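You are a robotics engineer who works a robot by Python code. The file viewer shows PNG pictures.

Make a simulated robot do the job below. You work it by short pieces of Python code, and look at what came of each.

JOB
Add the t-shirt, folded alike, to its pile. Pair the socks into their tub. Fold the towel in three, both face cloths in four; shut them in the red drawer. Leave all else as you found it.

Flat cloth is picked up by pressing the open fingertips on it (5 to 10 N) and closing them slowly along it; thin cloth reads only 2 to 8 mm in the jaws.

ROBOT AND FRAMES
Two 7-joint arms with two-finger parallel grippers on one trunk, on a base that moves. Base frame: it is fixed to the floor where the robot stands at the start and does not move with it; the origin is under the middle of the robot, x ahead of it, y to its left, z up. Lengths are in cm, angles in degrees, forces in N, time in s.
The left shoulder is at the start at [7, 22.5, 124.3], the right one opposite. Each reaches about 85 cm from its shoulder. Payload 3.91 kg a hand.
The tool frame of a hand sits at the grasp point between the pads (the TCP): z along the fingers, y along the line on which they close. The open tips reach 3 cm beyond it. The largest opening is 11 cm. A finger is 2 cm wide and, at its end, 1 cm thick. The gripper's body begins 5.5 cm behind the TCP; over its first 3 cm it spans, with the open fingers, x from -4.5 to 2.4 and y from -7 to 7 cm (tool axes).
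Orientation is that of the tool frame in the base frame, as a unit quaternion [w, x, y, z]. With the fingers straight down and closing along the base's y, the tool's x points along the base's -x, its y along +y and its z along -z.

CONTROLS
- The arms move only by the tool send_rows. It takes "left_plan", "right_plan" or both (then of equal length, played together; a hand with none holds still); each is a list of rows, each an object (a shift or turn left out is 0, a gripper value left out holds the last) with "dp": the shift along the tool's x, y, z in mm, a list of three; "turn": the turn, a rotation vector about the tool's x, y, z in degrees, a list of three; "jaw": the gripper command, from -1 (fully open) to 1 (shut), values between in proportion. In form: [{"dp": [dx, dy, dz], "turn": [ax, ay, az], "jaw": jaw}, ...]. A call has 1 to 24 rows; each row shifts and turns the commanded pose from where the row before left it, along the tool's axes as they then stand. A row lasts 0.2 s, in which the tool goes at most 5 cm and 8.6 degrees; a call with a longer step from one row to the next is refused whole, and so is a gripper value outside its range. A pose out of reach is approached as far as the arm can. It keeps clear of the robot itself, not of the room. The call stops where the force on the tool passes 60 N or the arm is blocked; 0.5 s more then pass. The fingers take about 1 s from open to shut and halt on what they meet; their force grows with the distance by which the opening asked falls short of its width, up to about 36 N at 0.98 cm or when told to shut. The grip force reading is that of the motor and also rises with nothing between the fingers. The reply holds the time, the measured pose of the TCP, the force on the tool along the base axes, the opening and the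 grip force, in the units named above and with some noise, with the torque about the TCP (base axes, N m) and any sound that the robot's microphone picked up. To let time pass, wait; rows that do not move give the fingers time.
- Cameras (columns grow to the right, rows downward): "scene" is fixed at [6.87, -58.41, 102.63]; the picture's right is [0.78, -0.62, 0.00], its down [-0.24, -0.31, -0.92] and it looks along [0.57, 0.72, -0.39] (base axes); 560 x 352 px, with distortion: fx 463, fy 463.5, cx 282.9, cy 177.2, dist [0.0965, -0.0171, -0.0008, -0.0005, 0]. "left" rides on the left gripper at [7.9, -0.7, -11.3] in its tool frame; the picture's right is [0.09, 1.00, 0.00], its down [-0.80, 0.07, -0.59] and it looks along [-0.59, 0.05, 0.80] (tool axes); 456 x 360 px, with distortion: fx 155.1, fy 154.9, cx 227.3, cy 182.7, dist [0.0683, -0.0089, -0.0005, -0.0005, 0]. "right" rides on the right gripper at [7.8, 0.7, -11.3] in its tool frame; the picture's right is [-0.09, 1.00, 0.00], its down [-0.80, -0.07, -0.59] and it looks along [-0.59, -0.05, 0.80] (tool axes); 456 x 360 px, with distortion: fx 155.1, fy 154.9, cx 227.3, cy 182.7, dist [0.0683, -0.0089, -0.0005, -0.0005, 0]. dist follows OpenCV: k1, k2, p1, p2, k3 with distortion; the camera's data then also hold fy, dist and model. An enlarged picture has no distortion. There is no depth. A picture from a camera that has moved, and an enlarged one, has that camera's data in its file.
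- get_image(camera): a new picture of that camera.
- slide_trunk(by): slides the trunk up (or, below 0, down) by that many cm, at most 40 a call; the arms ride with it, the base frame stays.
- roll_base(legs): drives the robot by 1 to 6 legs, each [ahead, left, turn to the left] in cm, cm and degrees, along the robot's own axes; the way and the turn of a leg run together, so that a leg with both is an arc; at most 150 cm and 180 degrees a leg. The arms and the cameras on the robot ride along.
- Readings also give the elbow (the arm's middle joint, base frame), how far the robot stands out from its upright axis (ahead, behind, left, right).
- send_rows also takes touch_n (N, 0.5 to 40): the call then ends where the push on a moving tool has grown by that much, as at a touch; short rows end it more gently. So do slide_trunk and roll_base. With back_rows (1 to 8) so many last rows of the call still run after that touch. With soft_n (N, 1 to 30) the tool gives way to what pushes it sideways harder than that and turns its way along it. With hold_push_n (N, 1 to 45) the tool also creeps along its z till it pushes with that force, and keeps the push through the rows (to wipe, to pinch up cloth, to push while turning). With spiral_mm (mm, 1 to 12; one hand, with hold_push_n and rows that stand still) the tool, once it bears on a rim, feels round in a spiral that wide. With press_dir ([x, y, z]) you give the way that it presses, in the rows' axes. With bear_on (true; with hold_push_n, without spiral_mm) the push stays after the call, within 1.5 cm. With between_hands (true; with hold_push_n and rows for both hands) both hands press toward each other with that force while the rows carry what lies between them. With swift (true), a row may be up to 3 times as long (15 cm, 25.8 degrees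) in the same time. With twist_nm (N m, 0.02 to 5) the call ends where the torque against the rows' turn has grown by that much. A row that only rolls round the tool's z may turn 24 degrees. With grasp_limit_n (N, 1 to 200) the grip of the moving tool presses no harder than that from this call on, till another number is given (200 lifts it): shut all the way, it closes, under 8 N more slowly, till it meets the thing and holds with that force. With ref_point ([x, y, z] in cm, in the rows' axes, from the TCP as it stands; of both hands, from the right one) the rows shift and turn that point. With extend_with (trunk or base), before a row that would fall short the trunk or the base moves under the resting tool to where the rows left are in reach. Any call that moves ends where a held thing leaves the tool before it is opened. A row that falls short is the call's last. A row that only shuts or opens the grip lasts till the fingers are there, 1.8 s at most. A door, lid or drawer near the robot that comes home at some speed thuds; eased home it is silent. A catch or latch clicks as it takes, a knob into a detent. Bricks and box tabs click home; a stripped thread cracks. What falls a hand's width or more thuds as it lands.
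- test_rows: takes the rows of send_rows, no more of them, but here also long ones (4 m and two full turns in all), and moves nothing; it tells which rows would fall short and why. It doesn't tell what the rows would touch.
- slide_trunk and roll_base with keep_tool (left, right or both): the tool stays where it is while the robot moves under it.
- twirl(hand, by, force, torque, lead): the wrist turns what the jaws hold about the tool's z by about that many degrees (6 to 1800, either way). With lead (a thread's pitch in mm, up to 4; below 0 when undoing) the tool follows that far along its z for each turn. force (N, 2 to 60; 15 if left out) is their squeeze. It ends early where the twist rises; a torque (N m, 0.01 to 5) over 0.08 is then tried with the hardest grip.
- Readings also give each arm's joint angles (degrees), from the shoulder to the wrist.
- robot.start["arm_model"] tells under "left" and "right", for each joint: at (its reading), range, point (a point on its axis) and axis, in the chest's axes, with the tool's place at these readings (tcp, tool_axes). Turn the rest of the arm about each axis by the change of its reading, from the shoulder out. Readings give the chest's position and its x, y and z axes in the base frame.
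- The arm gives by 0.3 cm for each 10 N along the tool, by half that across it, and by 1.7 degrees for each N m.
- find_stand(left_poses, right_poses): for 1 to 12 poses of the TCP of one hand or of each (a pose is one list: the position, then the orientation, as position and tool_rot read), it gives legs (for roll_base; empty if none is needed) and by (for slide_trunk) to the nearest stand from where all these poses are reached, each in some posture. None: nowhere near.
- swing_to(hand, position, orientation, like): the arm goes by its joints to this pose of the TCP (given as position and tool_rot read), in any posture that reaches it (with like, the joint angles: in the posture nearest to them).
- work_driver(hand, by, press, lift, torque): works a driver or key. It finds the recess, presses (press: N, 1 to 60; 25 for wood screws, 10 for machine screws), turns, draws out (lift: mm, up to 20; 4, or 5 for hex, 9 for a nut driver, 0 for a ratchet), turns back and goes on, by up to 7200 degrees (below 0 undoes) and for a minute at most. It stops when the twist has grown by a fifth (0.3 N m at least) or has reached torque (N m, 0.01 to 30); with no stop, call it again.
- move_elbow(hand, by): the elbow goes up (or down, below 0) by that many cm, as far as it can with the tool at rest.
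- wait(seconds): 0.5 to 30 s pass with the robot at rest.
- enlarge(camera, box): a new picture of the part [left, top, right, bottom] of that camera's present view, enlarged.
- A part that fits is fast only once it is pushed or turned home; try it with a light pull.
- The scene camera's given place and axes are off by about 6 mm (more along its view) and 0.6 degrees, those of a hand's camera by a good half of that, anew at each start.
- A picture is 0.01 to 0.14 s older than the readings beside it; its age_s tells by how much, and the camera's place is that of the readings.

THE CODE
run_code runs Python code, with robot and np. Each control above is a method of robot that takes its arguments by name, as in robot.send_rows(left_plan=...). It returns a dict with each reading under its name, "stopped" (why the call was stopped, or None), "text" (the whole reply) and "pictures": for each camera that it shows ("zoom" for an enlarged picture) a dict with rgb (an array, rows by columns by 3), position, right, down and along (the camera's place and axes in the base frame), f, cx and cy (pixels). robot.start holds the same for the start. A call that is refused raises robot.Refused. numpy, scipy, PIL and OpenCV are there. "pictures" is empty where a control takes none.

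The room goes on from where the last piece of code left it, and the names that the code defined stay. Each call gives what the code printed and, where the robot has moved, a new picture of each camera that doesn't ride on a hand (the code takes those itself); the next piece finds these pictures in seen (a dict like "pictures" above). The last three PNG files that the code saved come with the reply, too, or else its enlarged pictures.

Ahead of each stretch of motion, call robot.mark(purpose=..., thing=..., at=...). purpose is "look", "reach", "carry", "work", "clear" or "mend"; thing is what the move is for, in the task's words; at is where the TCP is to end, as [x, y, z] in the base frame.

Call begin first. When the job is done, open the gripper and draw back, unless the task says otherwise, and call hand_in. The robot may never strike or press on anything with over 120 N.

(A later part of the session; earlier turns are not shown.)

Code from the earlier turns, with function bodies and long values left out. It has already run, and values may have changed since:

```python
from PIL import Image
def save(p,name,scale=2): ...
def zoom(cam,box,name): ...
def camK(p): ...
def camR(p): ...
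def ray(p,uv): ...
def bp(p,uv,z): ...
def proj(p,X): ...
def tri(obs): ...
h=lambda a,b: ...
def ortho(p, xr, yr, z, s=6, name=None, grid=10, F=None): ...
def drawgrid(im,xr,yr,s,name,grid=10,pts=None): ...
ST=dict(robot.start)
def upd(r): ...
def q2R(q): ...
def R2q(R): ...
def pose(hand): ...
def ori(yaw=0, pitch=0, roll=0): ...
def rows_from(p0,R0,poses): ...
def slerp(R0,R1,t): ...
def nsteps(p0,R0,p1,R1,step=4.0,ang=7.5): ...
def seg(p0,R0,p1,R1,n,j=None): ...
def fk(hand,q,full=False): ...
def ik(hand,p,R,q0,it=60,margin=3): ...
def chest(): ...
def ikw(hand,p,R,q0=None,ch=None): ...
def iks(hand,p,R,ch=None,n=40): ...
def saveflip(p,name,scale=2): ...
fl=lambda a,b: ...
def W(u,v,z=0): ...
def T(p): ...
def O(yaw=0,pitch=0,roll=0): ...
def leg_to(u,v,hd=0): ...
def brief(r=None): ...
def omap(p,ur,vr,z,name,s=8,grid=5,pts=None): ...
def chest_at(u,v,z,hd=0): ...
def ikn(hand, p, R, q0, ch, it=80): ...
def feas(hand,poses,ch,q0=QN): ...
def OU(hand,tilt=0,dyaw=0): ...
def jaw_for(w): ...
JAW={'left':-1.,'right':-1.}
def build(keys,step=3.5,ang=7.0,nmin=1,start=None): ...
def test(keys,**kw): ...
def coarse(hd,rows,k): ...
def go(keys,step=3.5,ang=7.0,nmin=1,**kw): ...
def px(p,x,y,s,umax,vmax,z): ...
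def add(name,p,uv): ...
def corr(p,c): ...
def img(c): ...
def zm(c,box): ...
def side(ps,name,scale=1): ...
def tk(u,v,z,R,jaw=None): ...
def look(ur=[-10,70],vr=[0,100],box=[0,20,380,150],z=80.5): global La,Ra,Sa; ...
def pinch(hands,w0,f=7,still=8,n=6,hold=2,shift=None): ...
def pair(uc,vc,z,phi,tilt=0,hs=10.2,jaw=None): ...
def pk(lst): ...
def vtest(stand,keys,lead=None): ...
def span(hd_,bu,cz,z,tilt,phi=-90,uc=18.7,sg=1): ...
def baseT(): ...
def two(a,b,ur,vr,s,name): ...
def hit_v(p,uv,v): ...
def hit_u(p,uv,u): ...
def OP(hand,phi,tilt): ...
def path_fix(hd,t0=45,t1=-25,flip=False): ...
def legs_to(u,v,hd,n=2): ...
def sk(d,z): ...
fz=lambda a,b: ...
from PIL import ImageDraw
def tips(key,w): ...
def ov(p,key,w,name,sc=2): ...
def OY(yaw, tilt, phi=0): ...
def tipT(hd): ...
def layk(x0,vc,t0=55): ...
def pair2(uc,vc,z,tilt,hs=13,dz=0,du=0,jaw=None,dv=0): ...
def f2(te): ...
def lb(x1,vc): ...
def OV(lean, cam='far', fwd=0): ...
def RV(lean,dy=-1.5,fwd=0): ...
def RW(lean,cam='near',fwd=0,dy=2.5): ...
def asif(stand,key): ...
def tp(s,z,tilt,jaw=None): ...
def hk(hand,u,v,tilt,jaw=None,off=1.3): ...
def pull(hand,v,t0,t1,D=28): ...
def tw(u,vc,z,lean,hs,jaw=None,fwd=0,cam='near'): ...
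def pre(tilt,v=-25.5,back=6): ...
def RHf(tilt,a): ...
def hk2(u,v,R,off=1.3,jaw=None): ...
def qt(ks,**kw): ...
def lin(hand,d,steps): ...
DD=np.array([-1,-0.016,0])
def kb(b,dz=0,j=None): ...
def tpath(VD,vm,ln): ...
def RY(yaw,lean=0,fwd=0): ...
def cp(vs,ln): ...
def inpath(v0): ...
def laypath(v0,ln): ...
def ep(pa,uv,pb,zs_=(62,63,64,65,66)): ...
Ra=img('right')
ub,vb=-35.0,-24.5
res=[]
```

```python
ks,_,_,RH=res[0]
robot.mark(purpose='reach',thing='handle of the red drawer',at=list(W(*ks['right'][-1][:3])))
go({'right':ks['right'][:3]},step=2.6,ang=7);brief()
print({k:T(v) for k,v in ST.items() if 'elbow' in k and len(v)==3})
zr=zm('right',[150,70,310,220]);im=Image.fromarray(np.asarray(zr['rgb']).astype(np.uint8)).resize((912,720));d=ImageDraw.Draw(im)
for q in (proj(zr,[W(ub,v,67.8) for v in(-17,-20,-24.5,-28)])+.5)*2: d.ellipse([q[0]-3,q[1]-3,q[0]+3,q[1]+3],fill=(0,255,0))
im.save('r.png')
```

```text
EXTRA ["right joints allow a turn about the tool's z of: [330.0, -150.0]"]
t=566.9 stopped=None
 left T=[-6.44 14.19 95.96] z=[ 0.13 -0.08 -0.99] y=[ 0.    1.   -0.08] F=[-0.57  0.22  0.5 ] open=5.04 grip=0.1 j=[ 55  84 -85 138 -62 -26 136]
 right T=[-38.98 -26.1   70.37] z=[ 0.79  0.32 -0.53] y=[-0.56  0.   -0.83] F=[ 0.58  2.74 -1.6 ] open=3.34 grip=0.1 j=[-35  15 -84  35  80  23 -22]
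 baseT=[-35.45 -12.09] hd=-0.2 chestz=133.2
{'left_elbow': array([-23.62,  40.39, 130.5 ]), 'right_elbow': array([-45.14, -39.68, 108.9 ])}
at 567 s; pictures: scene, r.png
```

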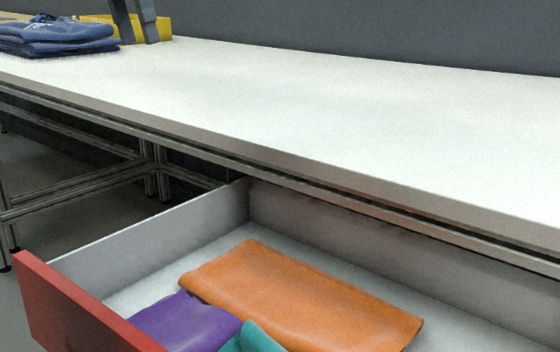

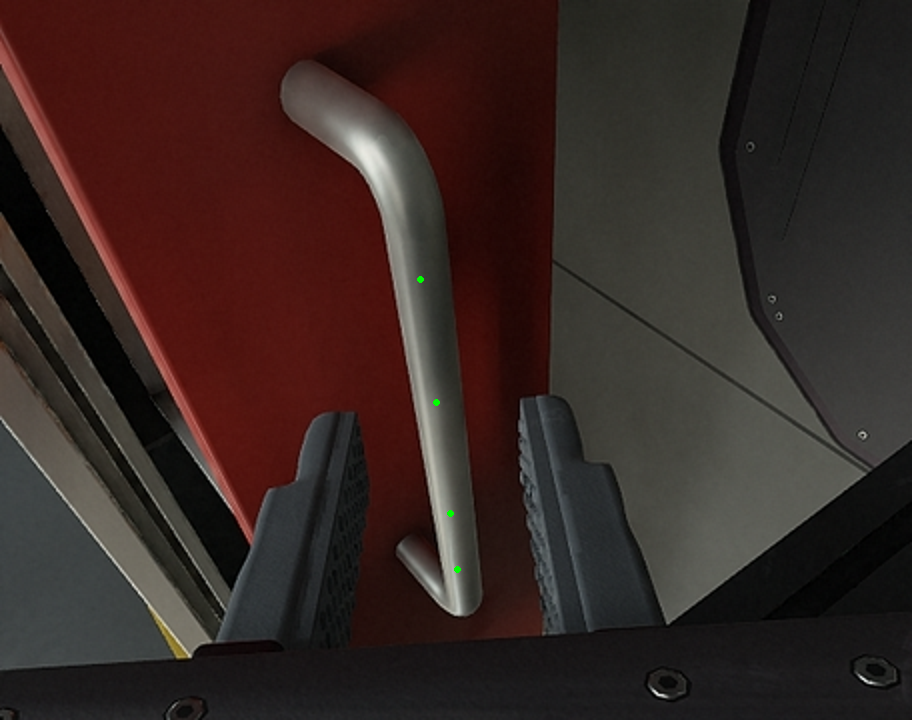

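```python
go({'right':[hk2(ub,vb,RH,1.2)]},step=1.5)
r=upd(robot.send_rows(right_plan=[{'jaw':1.0}]));JAW['right']=1.;brief()
u_g=T(pose('right')[0])[0]
robot.mark(purpose='work',thing='red drawer: push shut',at=list(W(-4.07,-24.37,68.46)))
dist=(-4.07-u_g)-3.0;prof=np.array([.2,.45,.8,1.2]+[1.6]*14+[1.3,1.0,.7,.5]);prof*=dist/prof.sum()
rows=lin('right',-DD,prof);t=robot.test_rows(right_plan=rows)['text'];print(t,dist)
if 'every' in t and 1.0<ST['right_opening']<1.4:
    r=upd(robot.send_rows(right_plan=rows,soft_n=10));print(r['stopped'],[l for l in r['text'].split('\n') if 'sound' in l or 'heard' in l]);brief()
save(img('right'),'r.png')
```

```text
EXTRA ["right joints allow a turn about the tool's z of: [140.0, -150.0]"]
t=569.1 stopped=None
 left T=[-6.39 14.22 95.93] z=[ 0.13 -0.08 -0.99] y=[ 0.    1.   -0.08] F=[-0.5   0.52  0.9 ] open=5.04 grip=0.1 j=[ 55  84 -85 138 -62 -26 136]
 right T=[-35.95 -24.87  68.47] z=[ 0.79  0.3  -0.53] y=[-0.55 -0.   -0.83] F=[3.06 3.34 2.4 ] open=1.17 grip=35.8 j=[-35  13 -72  38  71  30 -30]
 baseT=[-35.45 -12.09] hd=-0.2 chestz=133.2
every row is in reach 28.87623831401158
None []
t=573.9 stopped=None
 left T=[-6.45 14.2  95.97] z=[ 0.13 -0.08 -0.99] y=[ 0.    1.   -0.08] F=[-0.15  0.75  1.1 ] open=5.04 grip=0.0 j=[ 55  84 -85 138 -62 -26 136]
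 right T=[ -7.53 -24.42  68.48] z=[ 0.78  0.31 -0.54] y=[-0.57 -0.01 -0.82] F=[-6.9   0.24 10.6 ] open=1.17 grip=35.9 j=[-10  31 -72  70  43   4 -40]
 baseT=[-35.45 -12.09] hd=-0.2 chestz=133.2
at 574 s; pictures: scene, r.png
```

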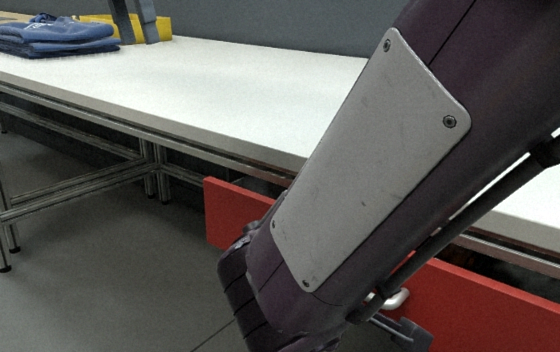

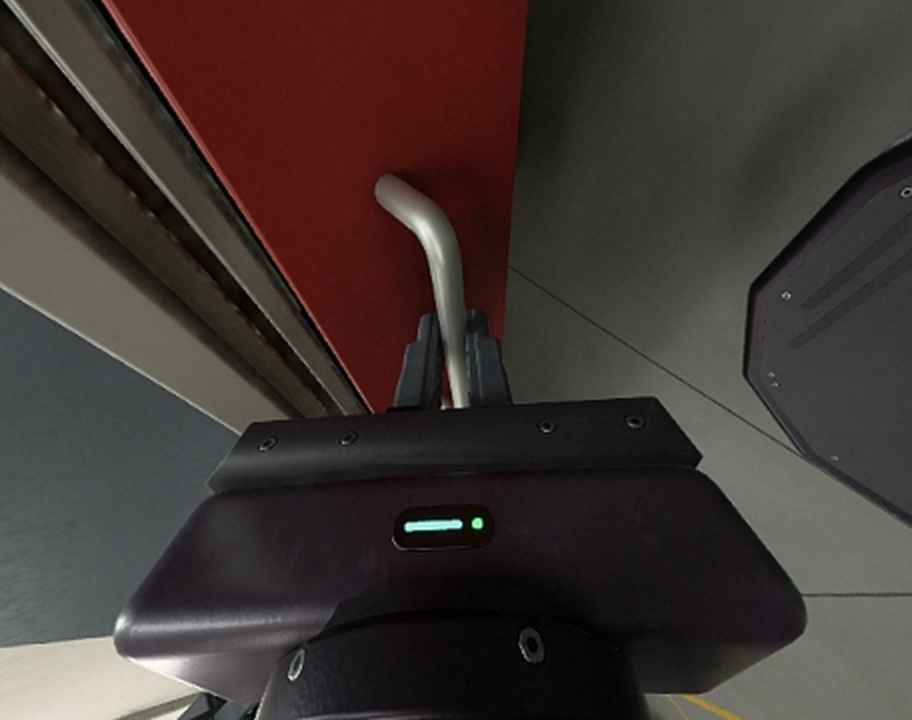

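```python
rows=lin('right',[1,0.016,0.03],[.4]*6+[.2]*9)
r=upd(robot.send_rows(right_plan=rows,touch_n=10));print(r['stopped'],[l for l in r['text'].split('\n') if not l.split(':')[0] in robot.start]);brief()
save(img('right'),'r.png')
```

```text
stopped in row 13 (right hand): the force on the tool changed by as much as was asked; the commanded pose now lies on the row's line, as far along as the tool got ["right joints allow a turn about the tool's z of: [270.0, -170.0]", 'heard: click', "stopped in row 13 (right hand): the force on the tool changed by as much as was asked; the commanded pose now lies on the row's line, as far along as the tool got"]
t=577.1 stopped=stopped in row 13 (right hand): the force on the tool changed by as much as was asked; the commanded pose now lies on the row's line, as far along as the tool got
 left T=[-6.39 14.2  95.96] z=[ 0.13 -0.08 -0.99] y=[ 0.    1.   -0.08] F=[-0.04  1.75  0.4 ] open=5.04 grip=0.2 j=[ 55  84 -85 138 -62 -26 136]
 right T=[ -4.11 -24.37  68.49] z=[ 0.78  0.31 -0.54] y=[-0.57 -0.01 -0.82] F=[-1.82  3.45  1.  ] open=1.17 grip=36.1 j=[ -7  30 -71  70  39   2 -40]
 baseT=[-35.44 -12.1 ] hd=-0.2 chestz=133.2
at 577 s; pictures: scene, r.png
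```

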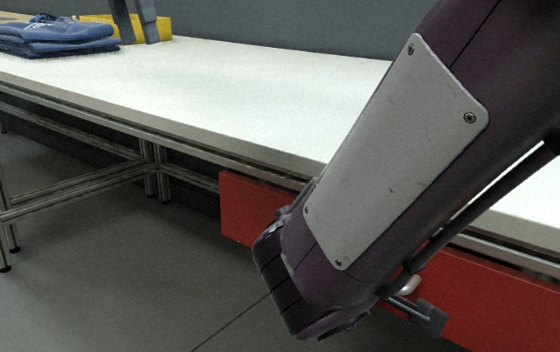

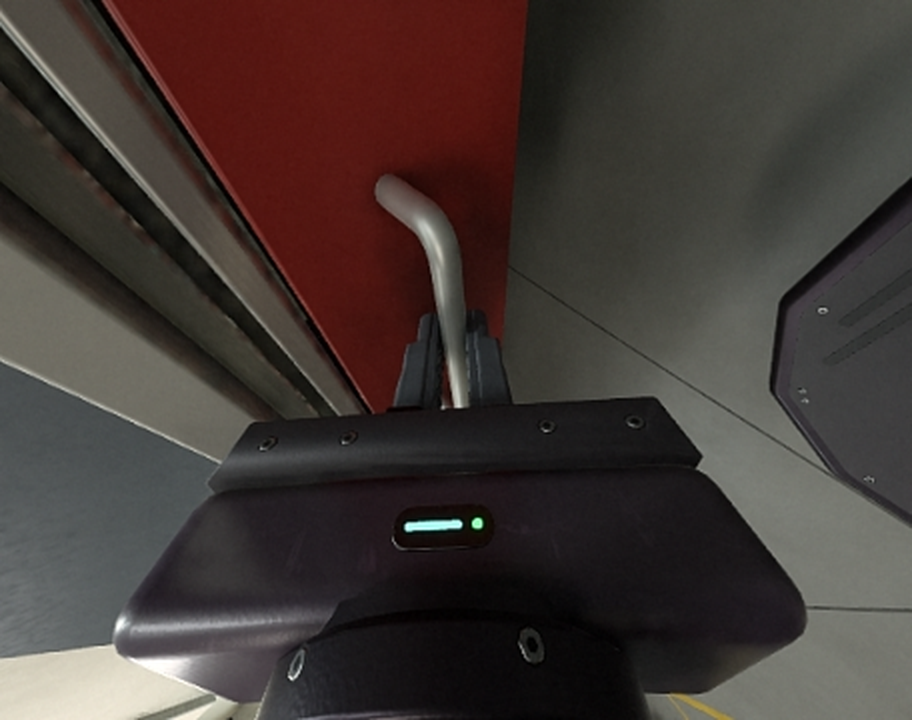

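```python
ks={'right':[hk2(-3.2,-24,RH,6.5,jaw_for(4)),tk(-13,-31,77,RHf(38,-18),jaw_for(8))]}
t=qt(ks,step=2.5);print(t)
robot.mark(purpose='clear',thing='handle of the red drawer',at=list(W(*ks['right'][-1][:3])))
r=upd(robot.send_rows(right_plan=[{'jaw':jaw_for(3.4)}]));JAW['right']=jaw_for(3.4)
if t=='ok': go(ks,step=2.5);brief()
Sa=img('scene');save(Sa,'s.png');save(zm('scene',[0,0,180,70]),'p.png')
save(img('right'),'r.png')
```

```text
ok
EXTRA ["right joints allow a turn about the tool's z of: [260.0, -140.0]"]
t=580.0 stopped=None
 left T=[-6.36 14.09 95.96] z=[ 0.13 -0.08 -0.99] y=[ 0.    1.   -0.08] F=[-0.12  1.35  0.8 ] open=5.04 grip=0.0 j=[ 55  84 -85 138 -62 -26 136]
 right T=[-14.86 -31.8   79.24] z=[ 0.59  0.3  -0.75] y=[-0.79 -0.   -0.62] F=[ 1.11  2.32 -0.9 ] open=7.99 grip=0.0 j=[-20  64 -71 112  36 -15 -35]
 baseT=[-35.45 -12.09] hd=-0.2 chestz=133.2
at 580 s; pictures: scene, s.png, p.png, r.png
```

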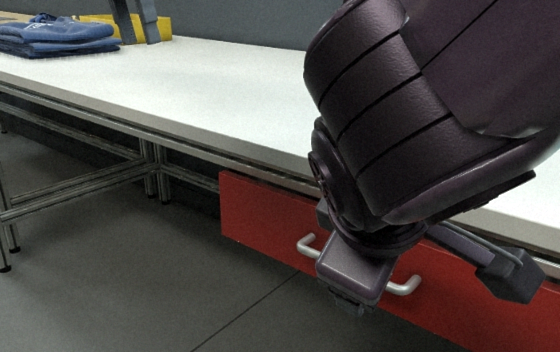

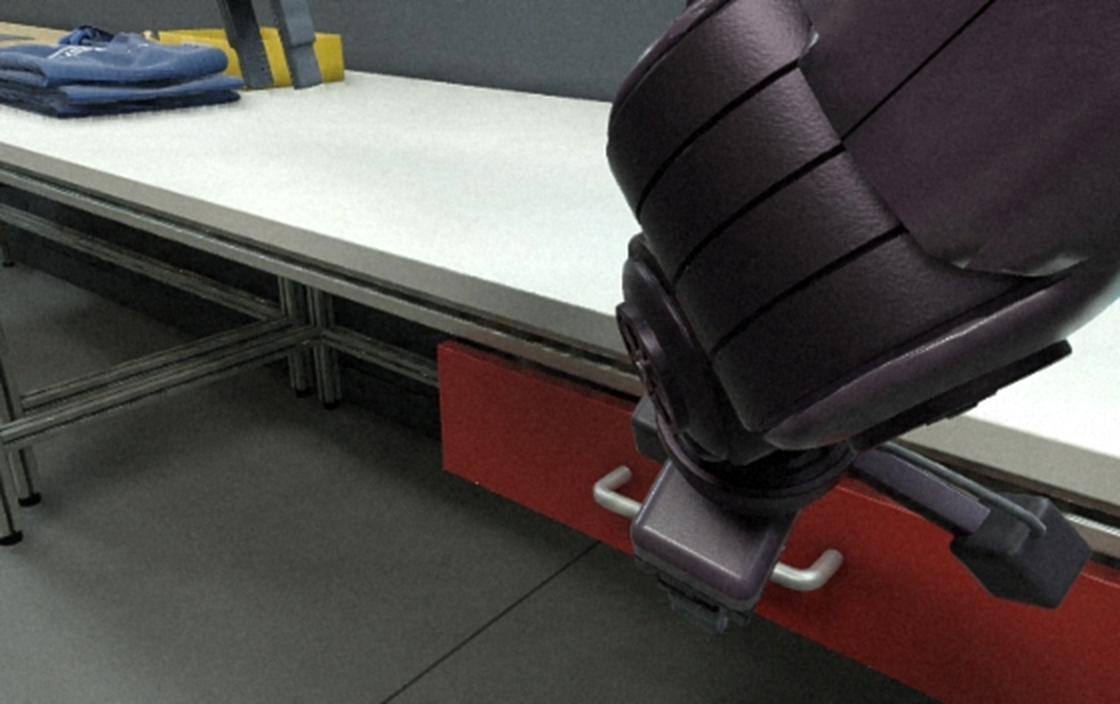

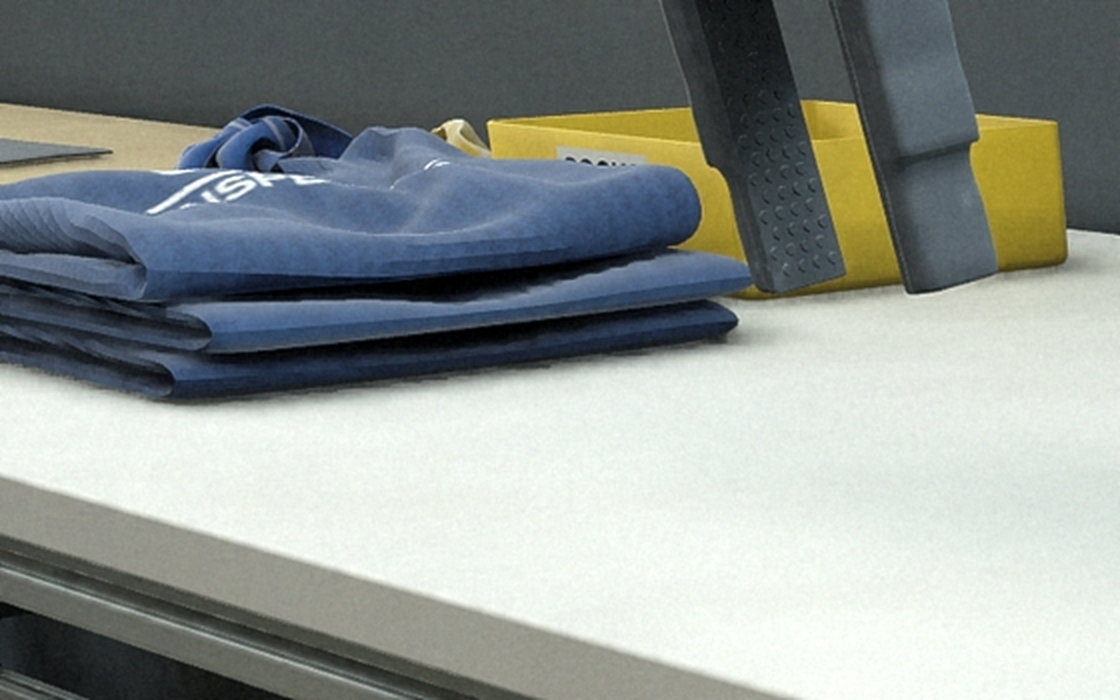

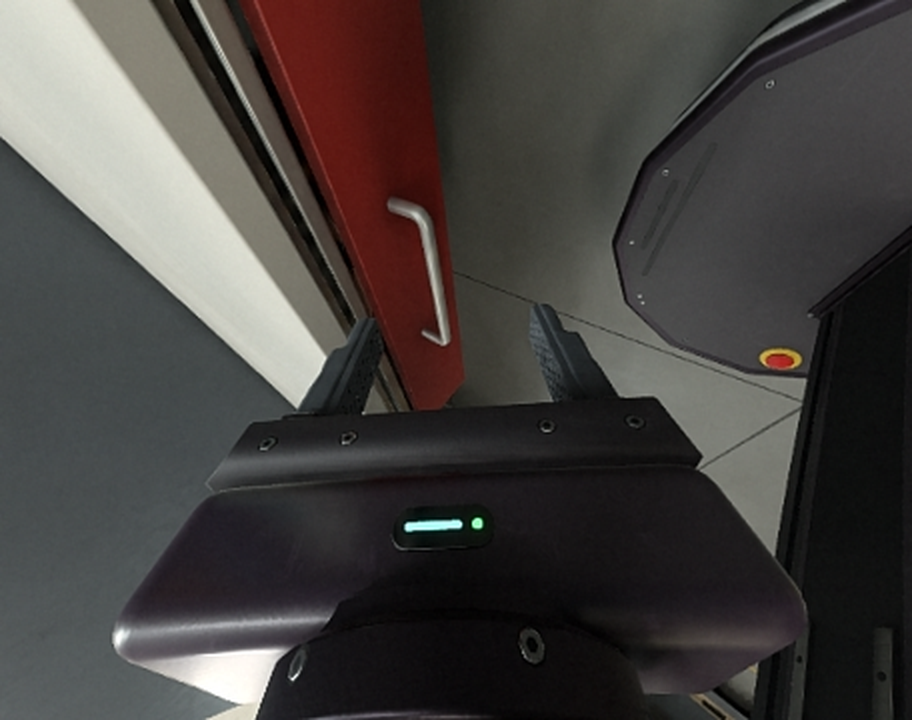

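Request:
hand_in()

```text
Handed in.
```

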